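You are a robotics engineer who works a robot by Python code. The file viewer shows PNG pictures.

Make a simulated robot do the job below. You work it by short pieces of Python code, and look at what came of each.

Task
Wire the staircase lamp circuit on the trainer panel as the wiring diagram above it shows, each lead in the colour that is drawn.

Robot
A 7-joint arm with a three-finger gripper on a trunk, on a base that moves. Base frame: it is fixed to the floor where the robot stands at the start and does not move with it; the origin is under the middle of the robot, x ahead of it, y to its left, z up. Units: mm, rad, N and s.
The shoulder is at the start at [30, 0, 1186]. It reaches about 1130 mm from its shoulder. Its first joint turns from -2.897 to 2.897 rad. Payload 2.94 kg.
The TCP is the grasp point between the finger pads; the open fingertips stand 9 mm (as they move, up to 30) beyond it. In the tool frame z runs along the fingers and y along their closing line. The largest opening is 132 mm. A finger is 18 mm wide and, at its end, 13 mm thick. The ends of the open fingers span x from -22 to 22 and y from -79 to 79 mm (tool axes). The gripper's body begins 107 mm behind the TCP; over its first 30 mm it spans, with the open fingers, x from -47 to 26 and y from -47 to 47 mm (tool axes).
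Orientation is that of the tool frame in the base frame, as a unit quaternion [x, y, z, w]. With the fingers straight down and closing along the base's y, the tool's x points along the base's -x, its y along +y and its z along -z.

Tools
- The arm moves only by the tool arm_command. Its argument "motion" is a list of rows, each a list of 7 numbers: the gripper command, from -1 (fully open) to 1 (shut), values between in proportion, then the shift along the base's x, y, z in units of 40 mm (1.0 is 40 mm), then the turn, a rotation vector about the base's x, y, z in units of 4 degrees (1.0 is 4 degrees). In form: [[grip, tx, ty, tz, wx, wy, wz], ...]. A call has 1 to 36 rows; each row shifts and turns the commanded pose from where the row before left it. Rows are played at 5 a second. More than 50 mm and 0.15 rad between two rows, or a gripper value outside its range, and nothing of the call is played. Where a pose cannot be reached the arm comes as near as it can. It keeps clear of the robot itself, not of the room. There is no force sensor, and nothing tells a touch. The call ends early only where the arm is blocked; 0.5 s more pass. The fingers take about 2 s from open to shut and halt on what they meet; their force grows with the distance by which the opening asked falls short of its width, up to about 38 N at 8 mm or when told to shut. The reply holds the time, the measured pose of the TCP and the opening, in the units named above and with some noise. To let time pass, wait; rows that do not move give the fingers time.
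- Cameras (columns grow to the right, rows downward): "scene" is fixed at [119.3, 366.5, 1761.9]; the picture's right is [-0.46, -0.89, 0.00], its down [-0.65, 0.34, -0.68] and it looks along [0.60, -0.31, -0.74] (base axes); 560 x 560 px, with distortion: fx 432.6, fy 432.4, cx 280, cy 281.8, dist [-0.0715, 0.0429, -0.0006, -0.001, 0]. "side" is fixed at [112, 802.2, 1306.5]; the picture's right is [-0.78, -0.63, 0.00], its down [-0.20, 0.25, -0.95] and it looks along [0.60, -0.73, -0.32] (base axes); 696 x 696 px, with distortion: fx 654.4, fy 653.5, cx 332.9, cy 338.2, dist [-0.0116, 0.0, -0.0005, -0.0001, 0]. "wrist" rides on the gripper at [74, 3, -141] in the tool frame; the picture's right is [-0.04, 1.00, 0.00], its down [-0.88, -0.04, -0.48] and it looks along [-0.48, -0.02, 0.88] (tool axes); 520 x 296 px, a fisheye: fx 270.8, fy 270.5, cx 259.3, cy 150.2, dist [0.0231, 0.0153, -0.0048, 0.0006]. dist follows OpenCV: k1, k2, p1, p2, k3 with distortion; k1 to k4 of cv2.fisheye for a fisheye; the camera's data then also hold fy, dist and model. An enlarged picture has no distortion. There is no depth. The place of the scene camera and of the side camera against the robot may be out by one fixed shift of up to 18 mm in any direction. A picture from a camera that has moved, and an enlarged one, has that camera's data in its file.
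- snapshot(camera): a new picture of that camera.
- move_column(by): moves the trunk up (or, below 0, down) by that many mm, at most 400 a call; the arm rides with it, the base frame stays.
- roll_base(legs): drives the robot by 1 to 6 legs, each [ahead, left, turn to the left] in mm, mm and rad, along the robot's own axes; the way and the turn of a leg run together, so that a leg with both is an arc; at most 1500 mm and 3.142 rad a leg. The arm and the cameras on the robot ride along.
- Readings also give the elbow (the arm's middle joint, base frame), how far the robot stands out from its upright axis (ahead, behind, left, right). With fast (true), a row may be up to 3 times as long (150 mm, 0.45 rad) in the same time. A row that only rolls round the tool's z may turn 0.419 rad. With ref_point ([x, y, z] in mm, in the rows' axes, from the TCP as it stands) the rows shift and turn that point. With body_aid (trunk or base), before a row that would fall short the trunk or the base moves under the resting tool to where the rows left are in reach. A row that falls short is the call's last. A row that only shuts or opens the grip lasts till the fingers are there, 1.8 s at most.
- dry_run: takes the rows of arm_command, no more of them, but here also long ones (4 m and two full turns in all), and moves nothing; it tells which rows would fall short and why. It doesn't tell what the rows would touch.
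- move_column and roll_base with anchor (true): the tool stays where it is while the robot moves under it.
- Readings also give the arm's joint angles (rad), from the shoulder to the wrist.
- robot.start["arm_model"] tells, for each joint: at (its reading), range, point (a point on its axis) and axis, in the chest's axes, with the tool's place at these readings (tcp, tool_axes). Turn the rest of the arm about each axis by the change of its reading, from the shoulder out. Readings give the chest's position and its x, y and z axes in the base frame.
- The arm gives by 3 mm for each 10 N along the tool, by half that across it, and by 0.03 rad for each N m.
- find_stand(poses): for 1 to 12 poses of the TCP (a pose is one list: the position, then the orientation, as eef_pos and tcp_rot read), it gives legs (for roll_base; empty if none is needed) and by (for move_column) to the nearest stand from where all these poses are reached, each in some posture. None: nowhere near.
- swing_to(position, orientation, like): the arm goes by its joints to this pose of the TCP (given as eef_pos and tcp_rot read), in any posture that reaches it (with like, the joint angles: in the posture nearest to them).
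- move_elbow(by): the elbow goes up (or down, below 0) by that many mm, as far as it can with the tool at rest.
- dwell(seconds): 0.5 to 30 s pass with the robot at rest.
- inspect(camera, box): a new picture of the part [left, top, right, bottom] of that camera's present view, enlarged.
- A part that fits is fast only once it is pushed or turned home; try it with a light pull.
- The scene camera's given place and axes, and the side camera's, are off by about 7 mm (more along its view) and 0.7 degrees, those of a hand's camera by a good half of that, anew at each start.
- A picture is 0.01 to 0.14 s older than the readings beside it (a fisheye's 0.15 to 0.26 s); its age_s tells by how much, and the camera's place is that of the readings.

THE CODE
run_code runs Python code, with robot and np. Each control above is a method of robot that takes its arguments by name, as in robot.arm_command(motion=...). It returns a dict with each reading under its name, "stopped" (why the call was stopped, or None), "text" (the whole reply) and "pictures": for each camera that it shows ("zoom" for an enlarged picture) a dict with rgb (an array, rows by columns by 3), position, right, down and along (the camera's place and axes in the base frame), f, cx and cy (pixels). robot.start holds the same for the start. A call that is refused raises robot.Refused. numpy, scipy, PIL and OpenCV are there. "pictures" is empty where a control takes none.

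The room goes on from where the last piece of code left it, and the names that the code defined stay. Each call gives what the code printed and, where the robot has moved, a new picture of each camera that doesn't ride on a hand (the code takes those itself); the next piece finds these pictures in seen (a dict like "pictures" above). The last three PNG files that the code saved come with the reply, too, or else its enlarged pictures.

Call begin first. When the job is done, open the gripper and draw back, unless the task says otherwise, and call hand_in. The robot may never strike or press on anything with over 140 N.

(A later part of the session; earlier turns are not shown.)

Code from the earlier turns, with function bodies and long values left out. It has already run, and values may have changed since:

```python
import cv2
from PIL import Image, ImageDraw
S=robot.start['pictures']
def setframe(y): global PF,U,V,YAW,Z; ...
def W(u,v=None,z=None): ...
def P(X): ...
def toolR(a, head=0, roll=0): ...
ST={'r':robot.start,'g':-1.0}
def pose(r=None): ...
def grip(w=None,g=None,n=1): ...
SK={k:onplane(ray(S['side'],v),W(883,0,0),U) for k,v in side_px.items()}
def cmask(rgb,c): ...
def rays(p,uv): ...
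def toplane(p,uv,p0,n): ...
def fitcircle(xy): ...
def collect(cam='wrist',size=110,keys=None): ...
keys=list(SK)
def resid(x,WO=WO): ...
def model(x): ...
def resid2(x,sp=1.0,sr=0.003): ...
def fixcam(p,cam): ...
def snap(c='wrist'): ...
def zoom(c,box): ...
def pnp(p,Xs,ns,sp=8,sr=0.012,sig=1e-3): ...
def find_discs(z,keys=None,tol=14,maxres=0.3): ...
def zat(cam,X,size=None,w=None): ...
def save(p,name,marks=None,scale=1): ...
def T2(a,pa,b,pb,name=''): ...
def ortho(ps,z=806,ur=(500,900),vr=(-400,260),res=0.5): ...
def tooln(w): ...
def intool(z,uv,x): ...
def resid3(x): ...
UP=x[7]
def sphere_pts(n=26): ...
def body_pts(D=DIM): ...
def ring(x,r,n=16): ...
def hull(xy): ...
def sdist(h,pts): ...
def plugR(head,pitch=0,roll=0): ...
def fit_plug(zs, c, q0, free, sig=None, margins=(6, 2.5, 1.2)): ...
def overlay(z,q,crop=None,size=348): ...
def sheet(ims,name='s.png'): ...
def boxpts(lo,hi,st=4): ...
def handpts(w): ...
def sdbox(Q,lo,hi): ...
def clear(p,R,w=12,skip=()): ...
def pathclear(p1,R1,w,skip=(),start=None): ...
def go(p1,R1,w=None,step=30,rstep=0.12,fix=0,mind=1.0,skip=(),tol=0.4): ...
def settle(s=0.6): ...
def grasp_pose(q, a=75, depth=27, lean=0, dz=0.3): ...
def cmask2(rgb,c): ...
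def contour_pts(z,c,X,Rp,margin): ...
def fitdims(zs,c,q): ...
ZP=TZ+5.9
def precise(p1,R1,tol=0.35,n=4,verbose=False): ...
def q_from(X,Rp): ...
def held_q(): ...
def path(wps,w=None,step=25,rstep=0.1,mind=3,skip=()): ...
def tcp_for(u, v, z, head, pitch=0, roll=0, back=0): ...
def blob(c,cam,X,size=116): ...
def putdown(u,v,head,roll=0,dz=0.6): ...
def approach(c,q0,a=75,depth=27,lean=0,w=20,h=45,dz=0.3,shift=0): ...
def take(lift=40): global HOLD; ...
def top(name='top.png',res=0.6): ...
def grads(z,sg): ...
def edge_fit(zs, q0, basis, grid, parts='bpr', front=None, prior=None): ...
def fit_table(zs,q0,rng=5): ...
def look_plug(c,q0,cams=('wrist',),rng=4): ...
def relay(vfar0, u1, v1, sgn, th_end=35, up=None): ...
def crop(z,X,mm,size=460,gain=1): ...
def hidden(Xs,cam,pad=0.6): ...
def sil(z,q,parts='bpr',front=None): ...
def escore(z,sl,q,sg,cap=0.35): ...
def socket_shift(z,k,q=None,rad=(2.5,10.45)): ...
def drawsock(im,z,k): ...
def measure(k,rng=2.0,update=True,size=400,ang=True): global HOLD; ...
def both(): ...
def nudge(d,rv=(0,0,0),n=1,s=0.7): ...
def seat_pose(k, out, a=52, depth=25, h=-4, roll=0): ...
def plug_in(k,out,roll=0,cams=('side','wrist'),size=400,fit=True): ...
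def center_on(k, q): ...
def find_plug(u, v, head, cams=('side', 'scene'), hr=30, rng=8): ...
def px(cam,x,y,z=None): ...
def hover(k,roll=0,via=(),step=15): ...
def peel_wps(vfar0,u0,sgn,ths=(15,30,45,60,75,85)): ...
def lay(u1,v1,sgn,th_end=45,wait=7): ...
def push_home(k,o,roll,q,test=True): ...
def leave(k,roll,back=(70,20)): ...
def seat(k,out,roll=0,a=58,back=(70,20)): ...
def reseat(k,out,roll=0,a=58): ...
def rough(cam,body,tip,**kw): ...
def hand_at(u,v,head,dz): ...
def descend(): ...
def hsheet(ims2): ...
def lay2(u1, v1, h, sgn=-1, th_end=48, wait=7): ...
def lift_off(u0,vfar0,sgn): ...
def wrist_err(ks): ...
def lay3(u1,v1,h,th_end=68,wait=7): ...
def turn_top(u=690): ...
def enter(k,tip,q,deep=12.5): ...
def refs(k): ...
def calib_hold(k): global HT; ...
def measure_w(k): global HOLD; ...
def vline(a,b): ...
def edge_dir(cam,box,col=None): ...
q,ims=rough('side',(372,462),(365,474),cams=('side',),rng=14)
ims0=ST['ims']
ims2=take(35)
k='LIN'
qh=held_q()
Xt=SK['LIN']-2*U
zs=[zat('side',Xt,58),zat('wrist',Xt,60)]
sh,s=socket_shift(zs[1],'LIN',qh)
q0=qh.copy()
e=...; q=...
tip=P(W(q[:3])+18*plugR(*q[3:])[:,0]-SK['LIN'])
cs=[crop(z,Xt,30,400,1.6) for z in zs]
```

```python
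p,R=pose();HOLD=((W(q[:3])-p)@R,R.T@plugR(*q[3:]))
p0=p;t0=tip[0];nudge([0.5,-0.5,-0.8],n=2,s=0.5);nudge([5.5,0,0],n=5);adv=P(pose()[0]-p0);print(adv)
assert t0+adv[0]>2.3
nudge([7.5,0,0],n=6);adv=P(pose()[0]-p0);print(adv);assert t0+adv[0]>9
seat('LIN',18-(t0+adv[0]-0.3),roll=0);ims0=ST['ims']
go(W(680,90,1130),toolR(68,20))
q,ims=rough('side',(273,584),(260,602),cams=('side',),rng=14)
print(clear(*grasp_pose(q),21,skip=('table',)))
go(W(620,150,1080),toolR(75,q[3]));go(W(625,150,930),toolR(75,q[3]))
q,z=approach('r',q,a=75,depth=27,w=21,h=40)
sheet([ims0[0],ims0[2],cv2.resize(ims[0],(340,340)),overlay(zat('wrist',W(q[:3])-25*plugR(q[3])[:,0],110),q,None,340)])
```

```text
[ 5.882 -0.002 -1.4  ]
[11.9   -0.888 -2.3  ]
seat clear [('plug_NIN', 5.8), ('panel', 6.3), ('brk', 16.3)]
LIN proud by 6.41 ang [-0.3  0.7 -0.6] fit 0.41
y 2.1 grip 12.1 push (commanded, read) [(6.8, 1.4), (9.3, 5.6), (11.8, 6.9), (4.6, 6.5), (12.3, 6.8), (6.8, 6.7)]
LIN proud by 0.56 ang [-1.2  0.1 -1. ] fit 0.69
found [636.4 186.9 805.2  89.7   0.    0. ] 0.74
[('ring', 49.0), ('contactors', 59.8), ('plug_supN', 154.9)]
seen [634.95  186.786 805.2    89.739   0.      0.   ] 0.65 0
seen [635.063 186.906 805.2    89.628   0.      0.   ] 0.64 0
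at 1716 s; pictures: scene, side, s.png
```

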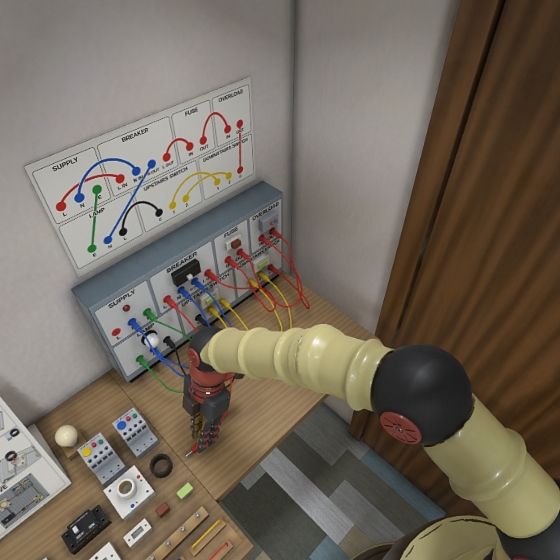

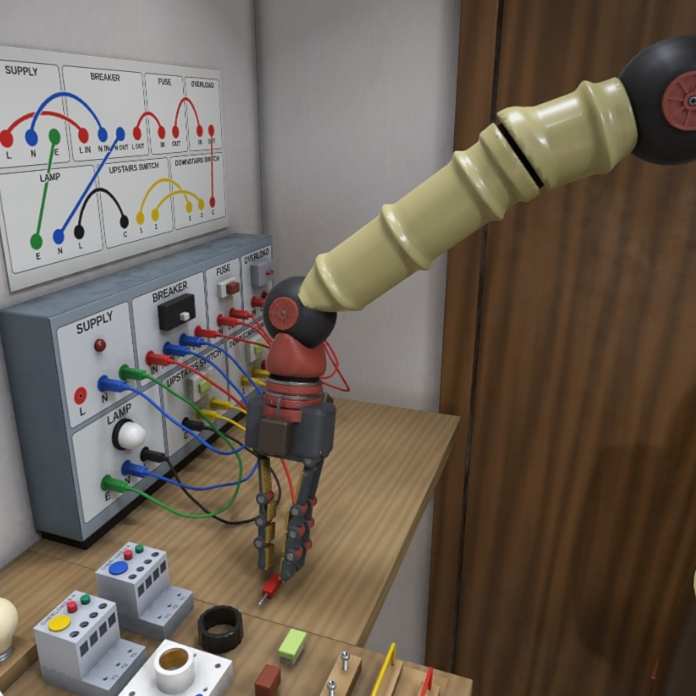

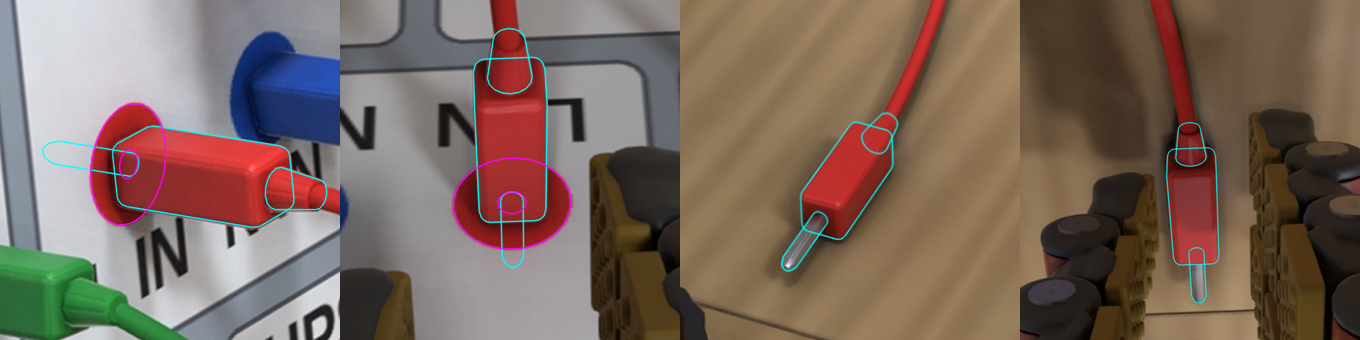

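```python
descend();ims2=take(40)
k='supL';print([(ro,[clear(*tcp_for(UP-d,*P(SK[k])[1:],0,roll=ro))[:2] for d in (5.5,)]) for ro in (0,5,10)])
tip,q=hover(k,6,via=[tcp_for(650,160,930,70,back=38),tcp_for(690,175,1020,35,back=38),tcp_for(750,175,1040,8,back=38)]);hsheet(ims2)
```

```text
down err [ 0.5  0.7 -0.4] y -0.9 fit 0.63
before [636.443 186.262 805.2    89.7     0.      0.   ] 0.63 0
grip 12.2
grip 12.2 held [-23.296   0.     35.103] [-0.965  0.     0.261]
[(0, [[('panel', 8.3), ('plug_supN', 13.5)]]), (5, [[('panel', 8.3), ('plug_supN', 12.1)]]), (10, [[('panel', 8.3), ('plug_supN', 9.5)]])]
clear at 14 in [('panel', 6.8), ('plug_supN', 11.3), ('suplamp', 15.1)]
sock shift [-0.5  -0.17] 0.89 | fit 0.35 d [ 3.12 -0.27  0.37  0.16  0.92] | tip-socket [-7.38  1.68 -0.12] ang [0.3 0.7]
at 1730 s; pictures: scene, side, s.png
```

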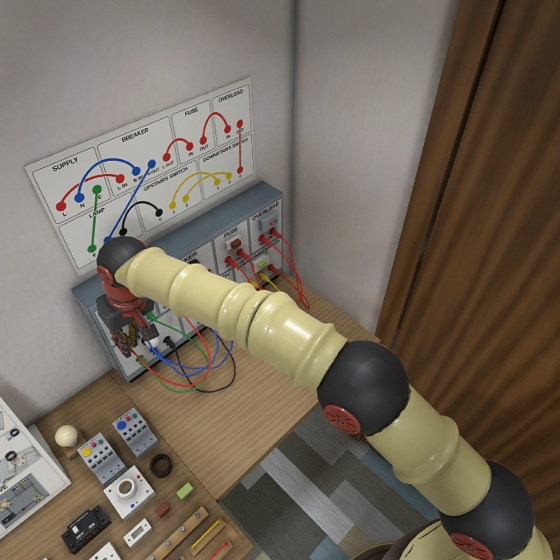

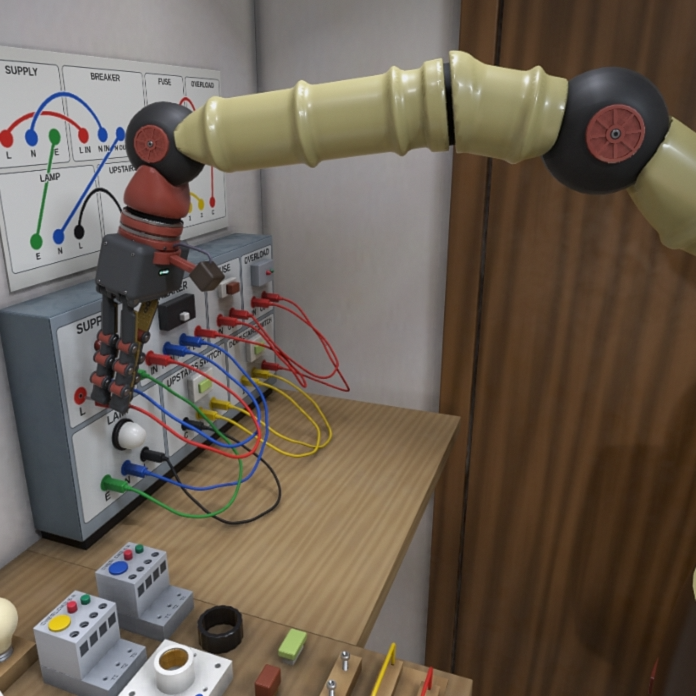

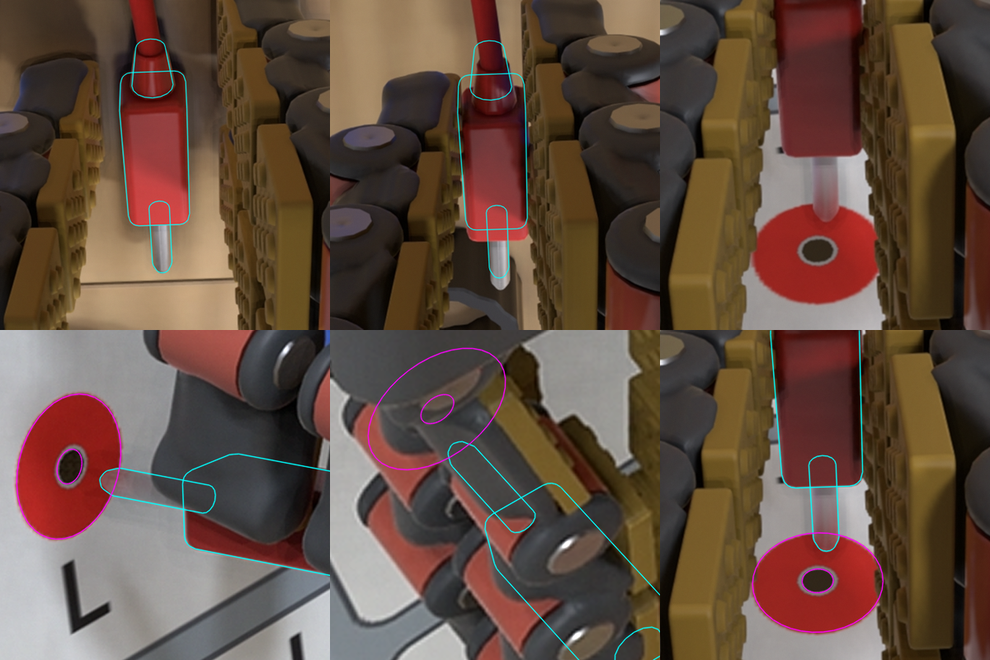

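```python
nudge([-3.2-tip[0],-tip[1],-tip[2]],n=3);tip,q=measure('supL',ang=False,rng=1.5);both()
```

```text
sock shift [ 1.65 -0.01] 0.88 | fit 0.42 d [-0.59  1.01 -0.82  0.    0.  ] | tip-socket [-3.67  0.05 -0.04] ang [0.3 0.7]
at 1732 s; pictures: scene, side, s.png
```

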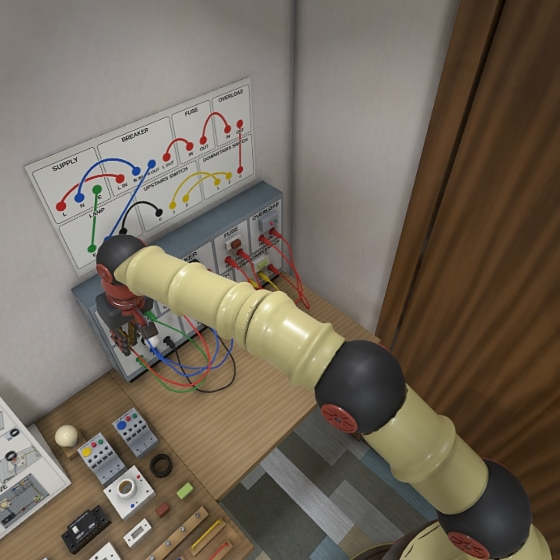

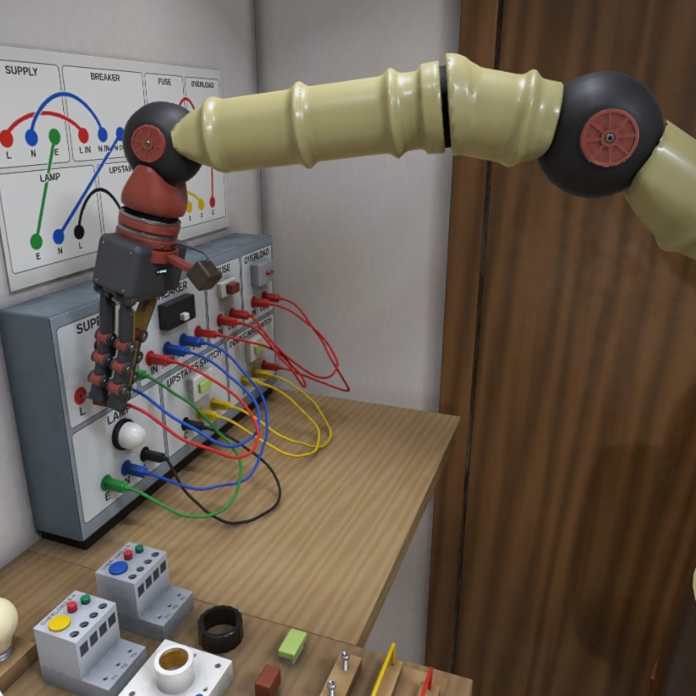

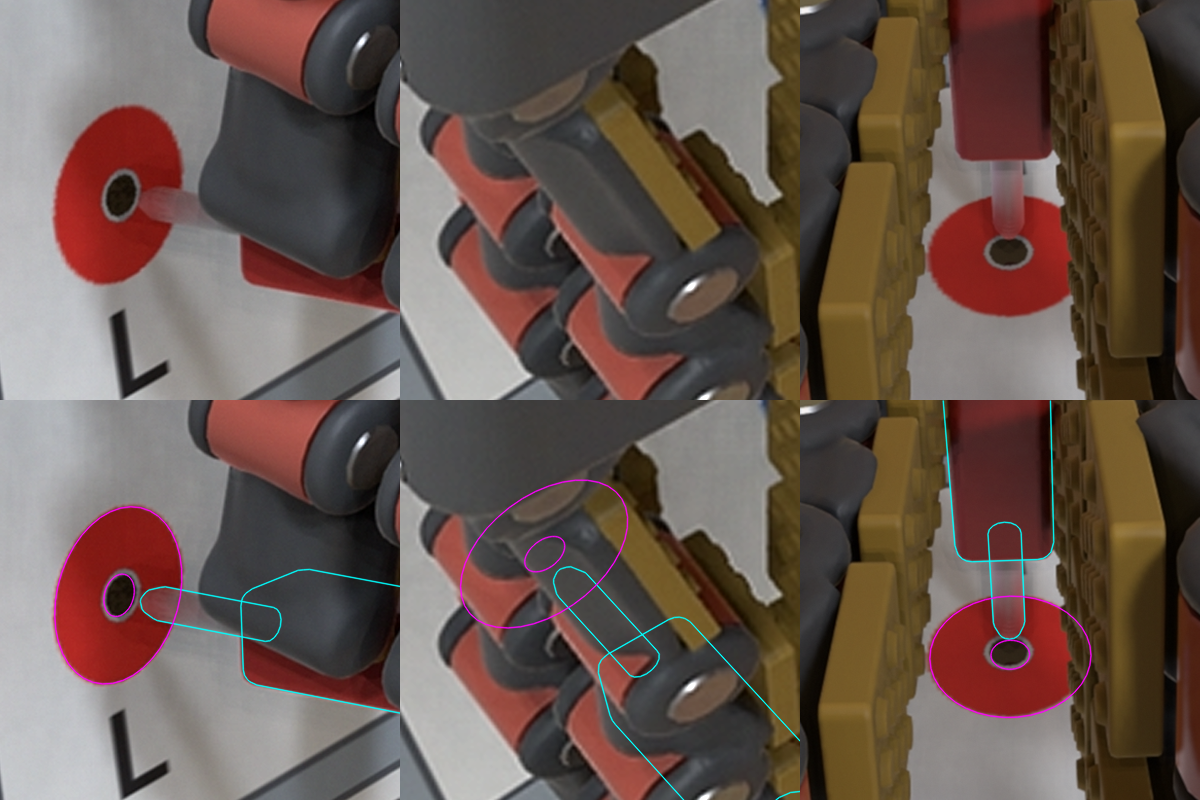

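```python
p0=pose()[0];t0=tip[0];nudge([5-t0,0,0],n=6);adv=P(pose()[0]-p0);print(adv);assert t0+adv[0]>2.3
nudge([7.5,0,0],n=6);adv=P(pose()[0]-p0);print(adv);assert t0+adv[0]>9
seat('supL',18-(t0+adv[0]-0.3),roll=6)
go(W(660,100,1130),toolR(62,0));go(W(560,-200,1150),toolR(62,0));go(W(500,-260,1150),toolR(62,0),w=132);settle(3)
ROLL=dict(dn2=-12,dn1=-4,oOUT=-35,NOUT=-33,lampN=-17,lampL=9,LOUT=19,NIN=-13,oIN=-17,fOUT=45,supL=6,supE=3)
tiles=[]
for k in keys:
    o,q=plug_in(k,0.5,ROLL.get(k,0),cams=('side','scene'),size=200)
    im=Image.fromarray(ST['ims'][0]);ImageDraw.Draw(im).text((4,4),k,fill='white');tiles.append(np.array(im))
Image.fromarray(np.vstack([np.hstack(tiles[i:i+5]) for i in range(0,20,5)])).save('all.png')
```

```text
[9.323 0.571 0.1  ]
[17.419  0.592 -0.6  ]
seat clear [('plug_supN', 3.4), ('panel', 6.3), ('suplamp', 24.8)]
supL proud by 5.36 ang [-0.6  1.   6.7] fit 0.36
y 1.1 grip 11.9 push (commanded, read) [(4.9, 3.8), (7.4, 7.3), (9.9, 7.4), (2.7, 7.1), (10.4, 7.3), (4.9, 7.2)]
supL proud by 0.28 ang [-1.  -0.3  4.8] fit 0.68
supL proud by 0.41 ang [-0.9 -0.6  7.7] fit 0.72
supN proud by 0.58 ang [-0.5  0.2  1.4] fit 0.7
supE proud by 0.6 ang [-0.9 -0.5  8.2] fit 0.72
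LIN proud by 0.71 ang [-0.5  0.   1.4] fit 0.73
NIN proud by 1.39 ang [ -1.   -0.  -11.9] fit 0.67
NOUT proud by -0.16 ang [  0.7   0.2 -31.4] fit 0.68
LOUT proud by 0.86 ang [ 0.5  0.1 18.9] fit 0.72
fIN proud by 0.94 ang [-1.2 -0.3  0.7] fit 0.72
fOUT proud by 1.02 ang [-0.7 -0.9 41.9] fit 0.7
oIN proud by 0.73 ang [ -0.1  -0.2 -15.2] fit 0.71
oOUT proud by 0.62 ang [ -0.2   1.  -33.4] fit 0.66
lampE proud by 0.53 ang [-0.8  0.4 -0.3] fit 0.7
lampN proud by 1.17 ang [ -1.8   0.  -12.9] fit 0.65
lampL proud by 0.94 ang [-1.7 -0.1 12. ] fit 0.65
upC proud by 0.43 ang [-0.5  0.4 -1.8] fit 0.63
up1 proud by -0.49 ang [-0.4  0.6  1.8] fit 0.74
up2 proud by -0.07 ang [-1.2 -0.   1.8] fit 0.78
dn1 proud by 0.87 ang [-0.3 -0.5 -2.2] fit 0.7
dn2 proud by -0.32 ang [-1.1 -0.8 -9.8] fit 0.78
dnC proud by 1.24 ang [-1.3 -0.6  3.3] fit 0.73
at 1769 s; pictures: scene, side, s.png, all.png
```

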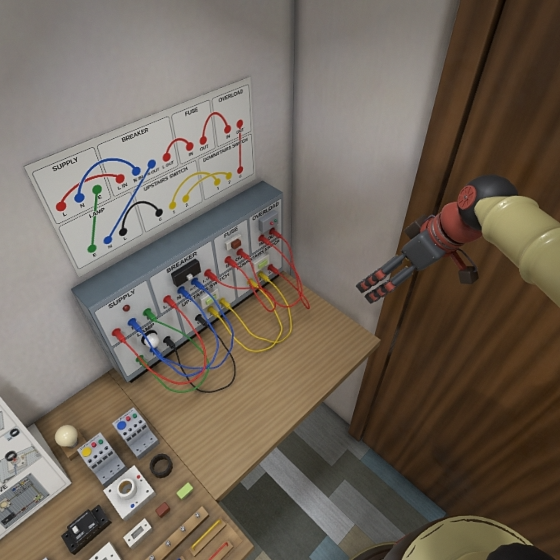

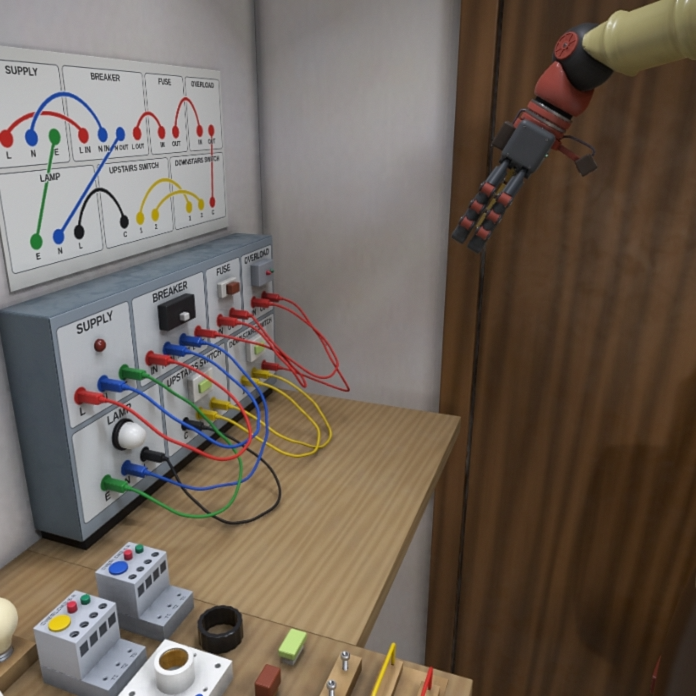

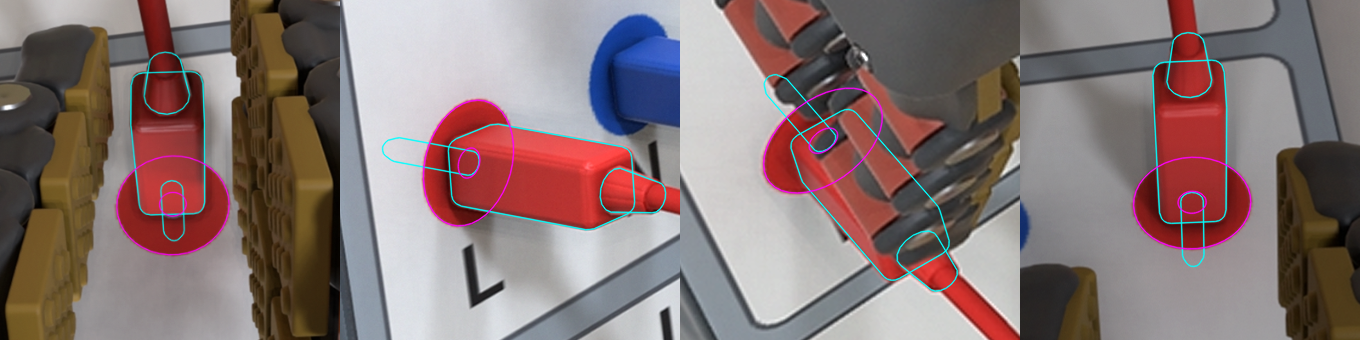

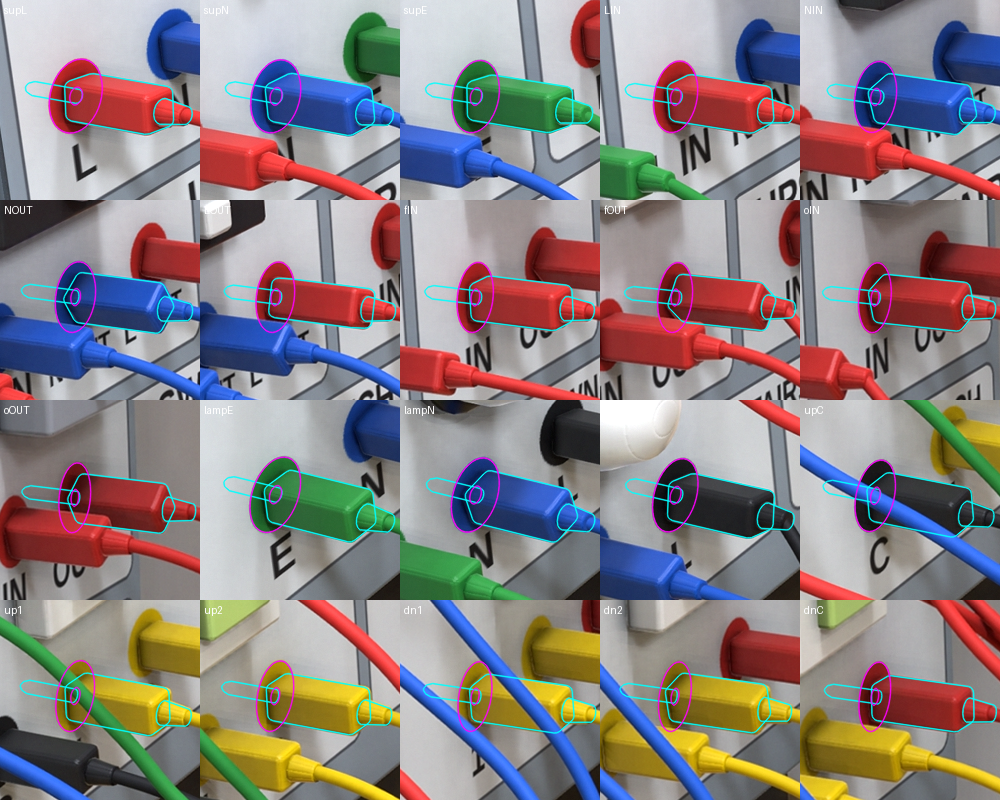

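```python
_sil1=sil
def sil(z,q,parts='bpr',front=None):
    P3,N,Wt=_sil1(z,q,parts,None)
    ok=P3[:,0]<-22;return P3[ok],N[ok],Wt[ok]
res={}
for k in keys:
    q0=np.r_[P(SK[k])-[0.5,0,0],0,0,ROLL.get(k,0)];zs=[zat(cc,W(q0[:3])-22*U) for cc in ('side','scene')]
    q,e=edge_fit(zs,q0,[[1,0,0,0,0,0],[0,0,0,2,0,0],[0,0,0,0,2,0],[0,0,0,0,0,6]],[np.arange(-3,1.6,0.4),np.arange(-1,1.1,0.5),np.arange(-1,1.1,0.5)],parts='br',prior=[0,0.05,0.05,0.05]);res[k]=round(float(UP-q[0]),2)
sil=_sil1;print(res)
now=snap('side');a=S['side']['rgb'];b=now['rgb']
d=np.abs(cv2.GaussianBlur(a,(0,0),1).astype(int)-cv2.GaussianBlur(b,(0,0),1).astype(int)).max(2)
Image.fromarray(np.clip(d*4,0,255).astype(np.uint8)).save('d.png')
save(zoom('side',[60,230,370,540]),'a.png');save(zoom('scene',[95,195,325,425]),'b.png')
```

```text
{'supL': 0.75, 'supN': 0.53, 'supE': 0.44, 'LIN': 0.81, 'NIN': 0.75, 'NOUT': 0.52, 'LOUT': 0.39, 'fIN': 0.48, 'fOUT': 0.23, 'oIN': 0.31, 'oOUT': 0.34, 'lampE': 0.64, 'lampN': 0.12, 'lampL': 0.32, 'upC': 0.62, 'up1': -0.15, 'up2': 0.18, 'dn1': 0.45, 'dn2': -0.47, 'dnC': 0.18}
at 1769 s; pictures: d.png, a.png, b.png
```

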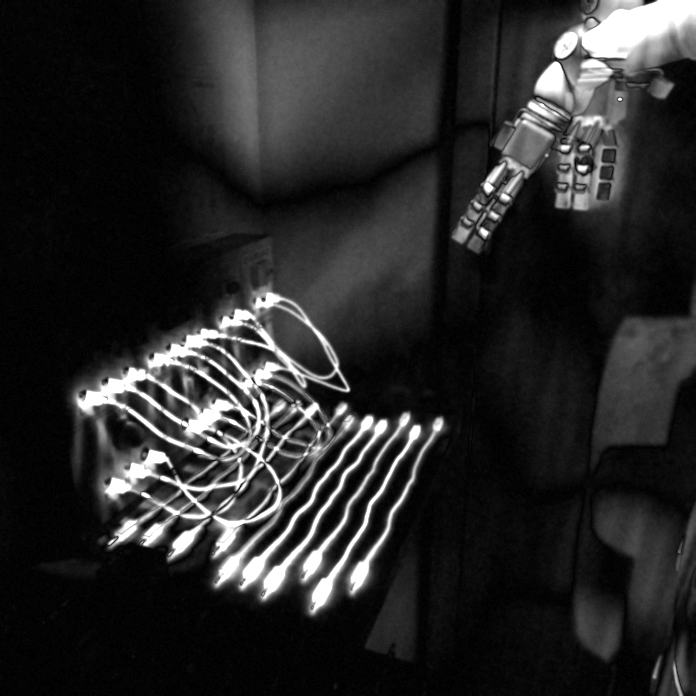

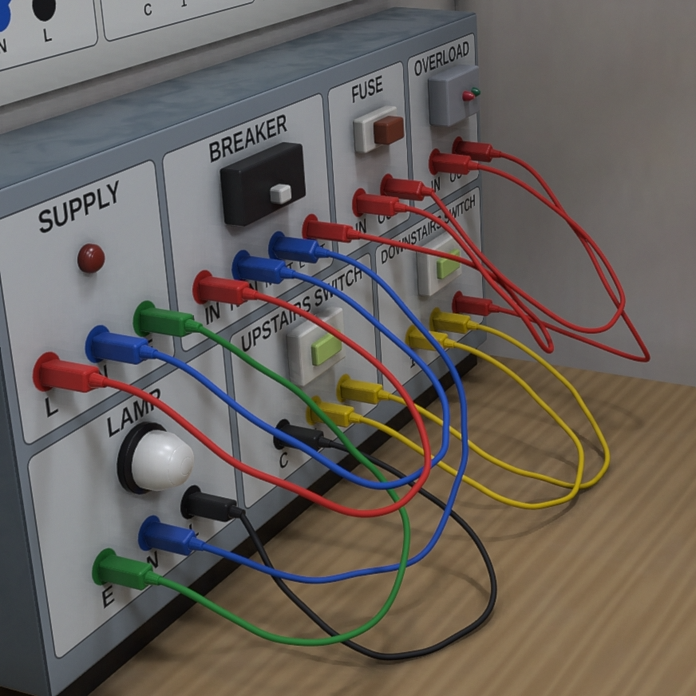

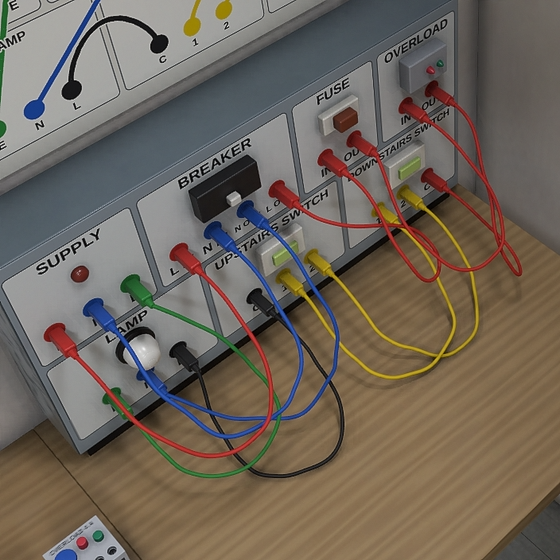

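```python
from PIL import Image
r1 = robot.snapshot(camera="scene")
r2 = robot.snapshot(camera="side")
Image.fromarray(np.asarray(r1["pictures"]["scene"]["rgb"]).astype('uint8')).resize((1120,1120), Image.LANCZOS).save("final_scene.png")
Image.fromarray(np.asarray(r2["pictures"]["side"]["rgb"]).astype('uint8')).resize((1044,1044), Image.LANCZOS).save("final_side.png")
print(r2["text"][:800])
```

```text
taken
at 1769 s; pictures: final_scene.png, final_side.png
```

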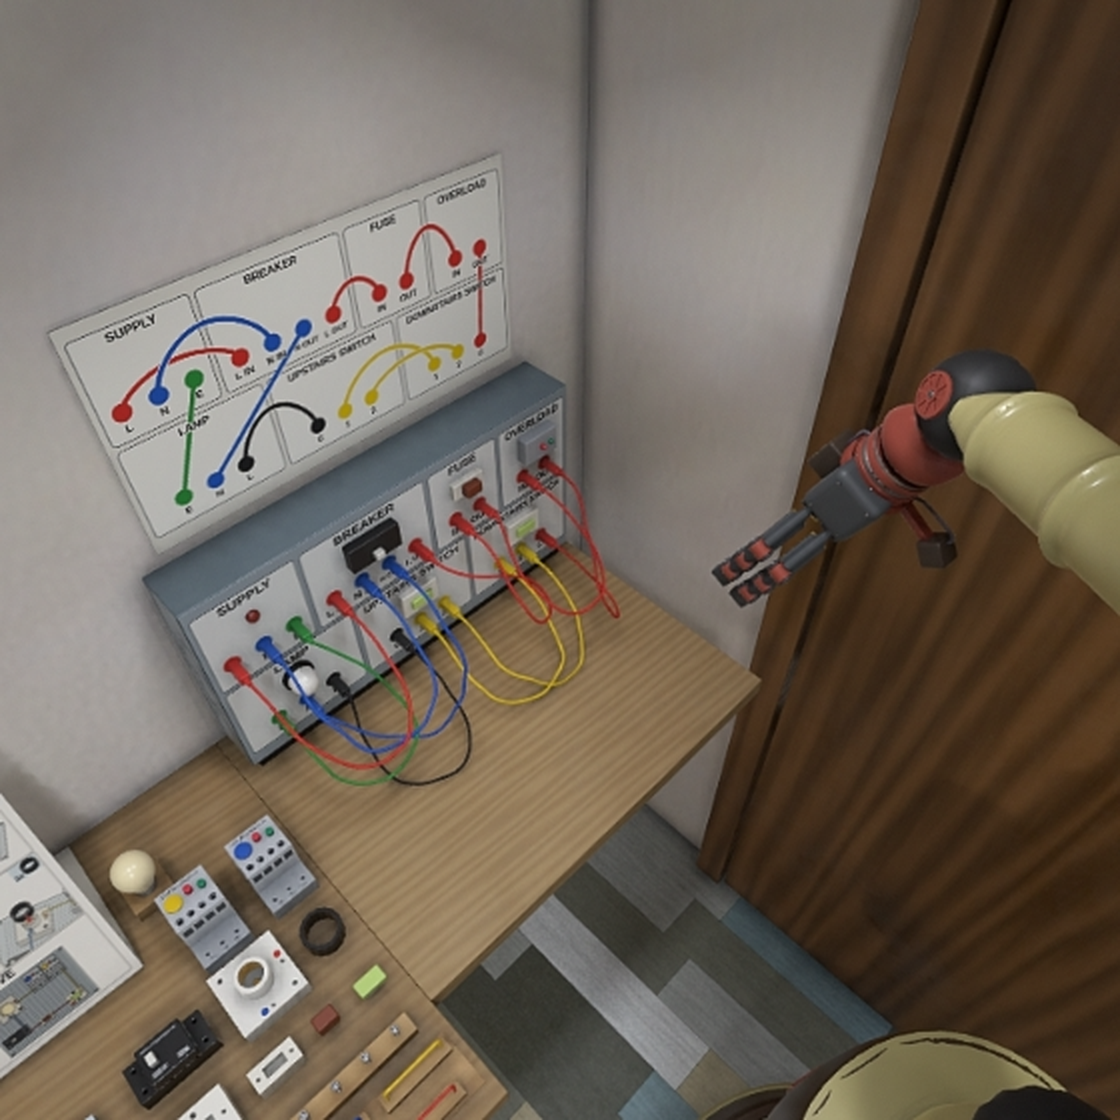

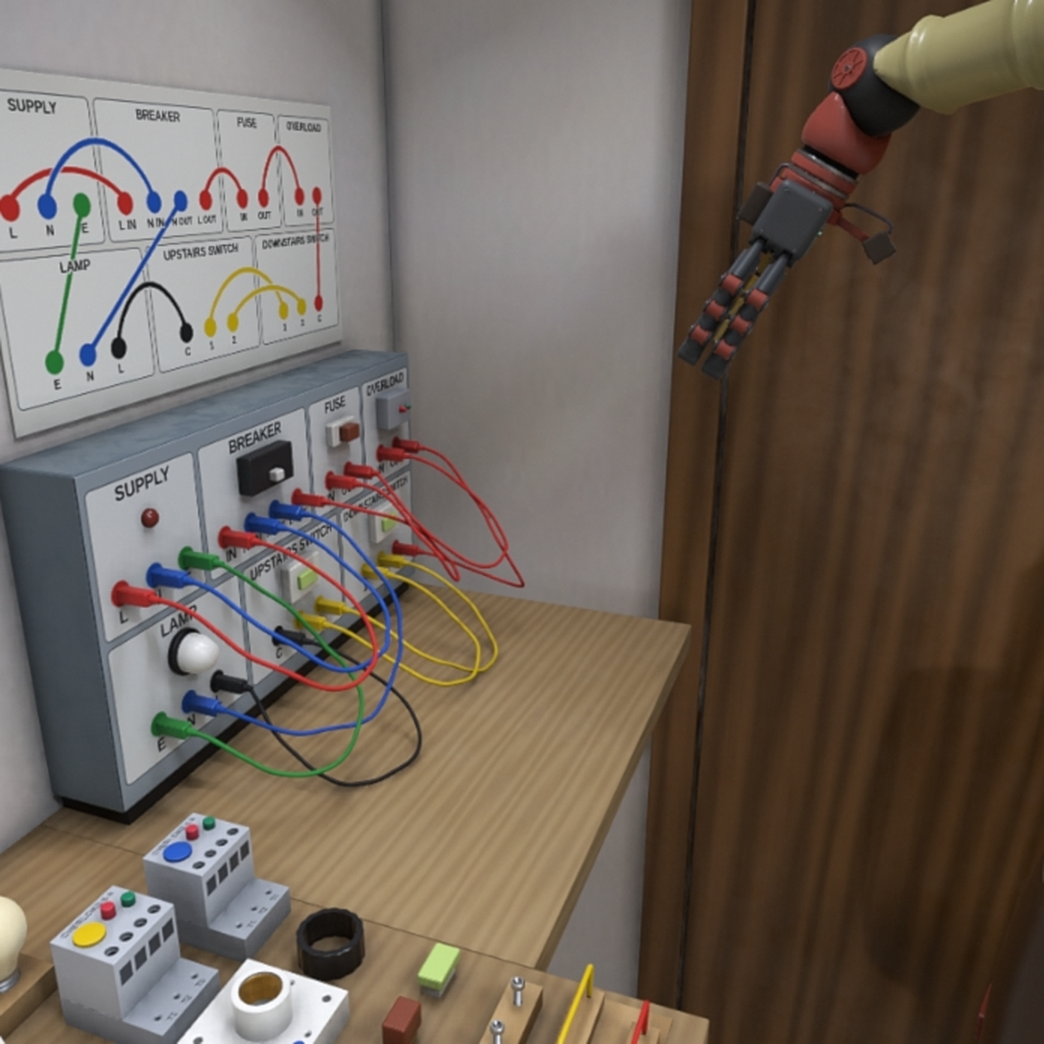

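Request:
hand_in()

```text
Handed in.
```

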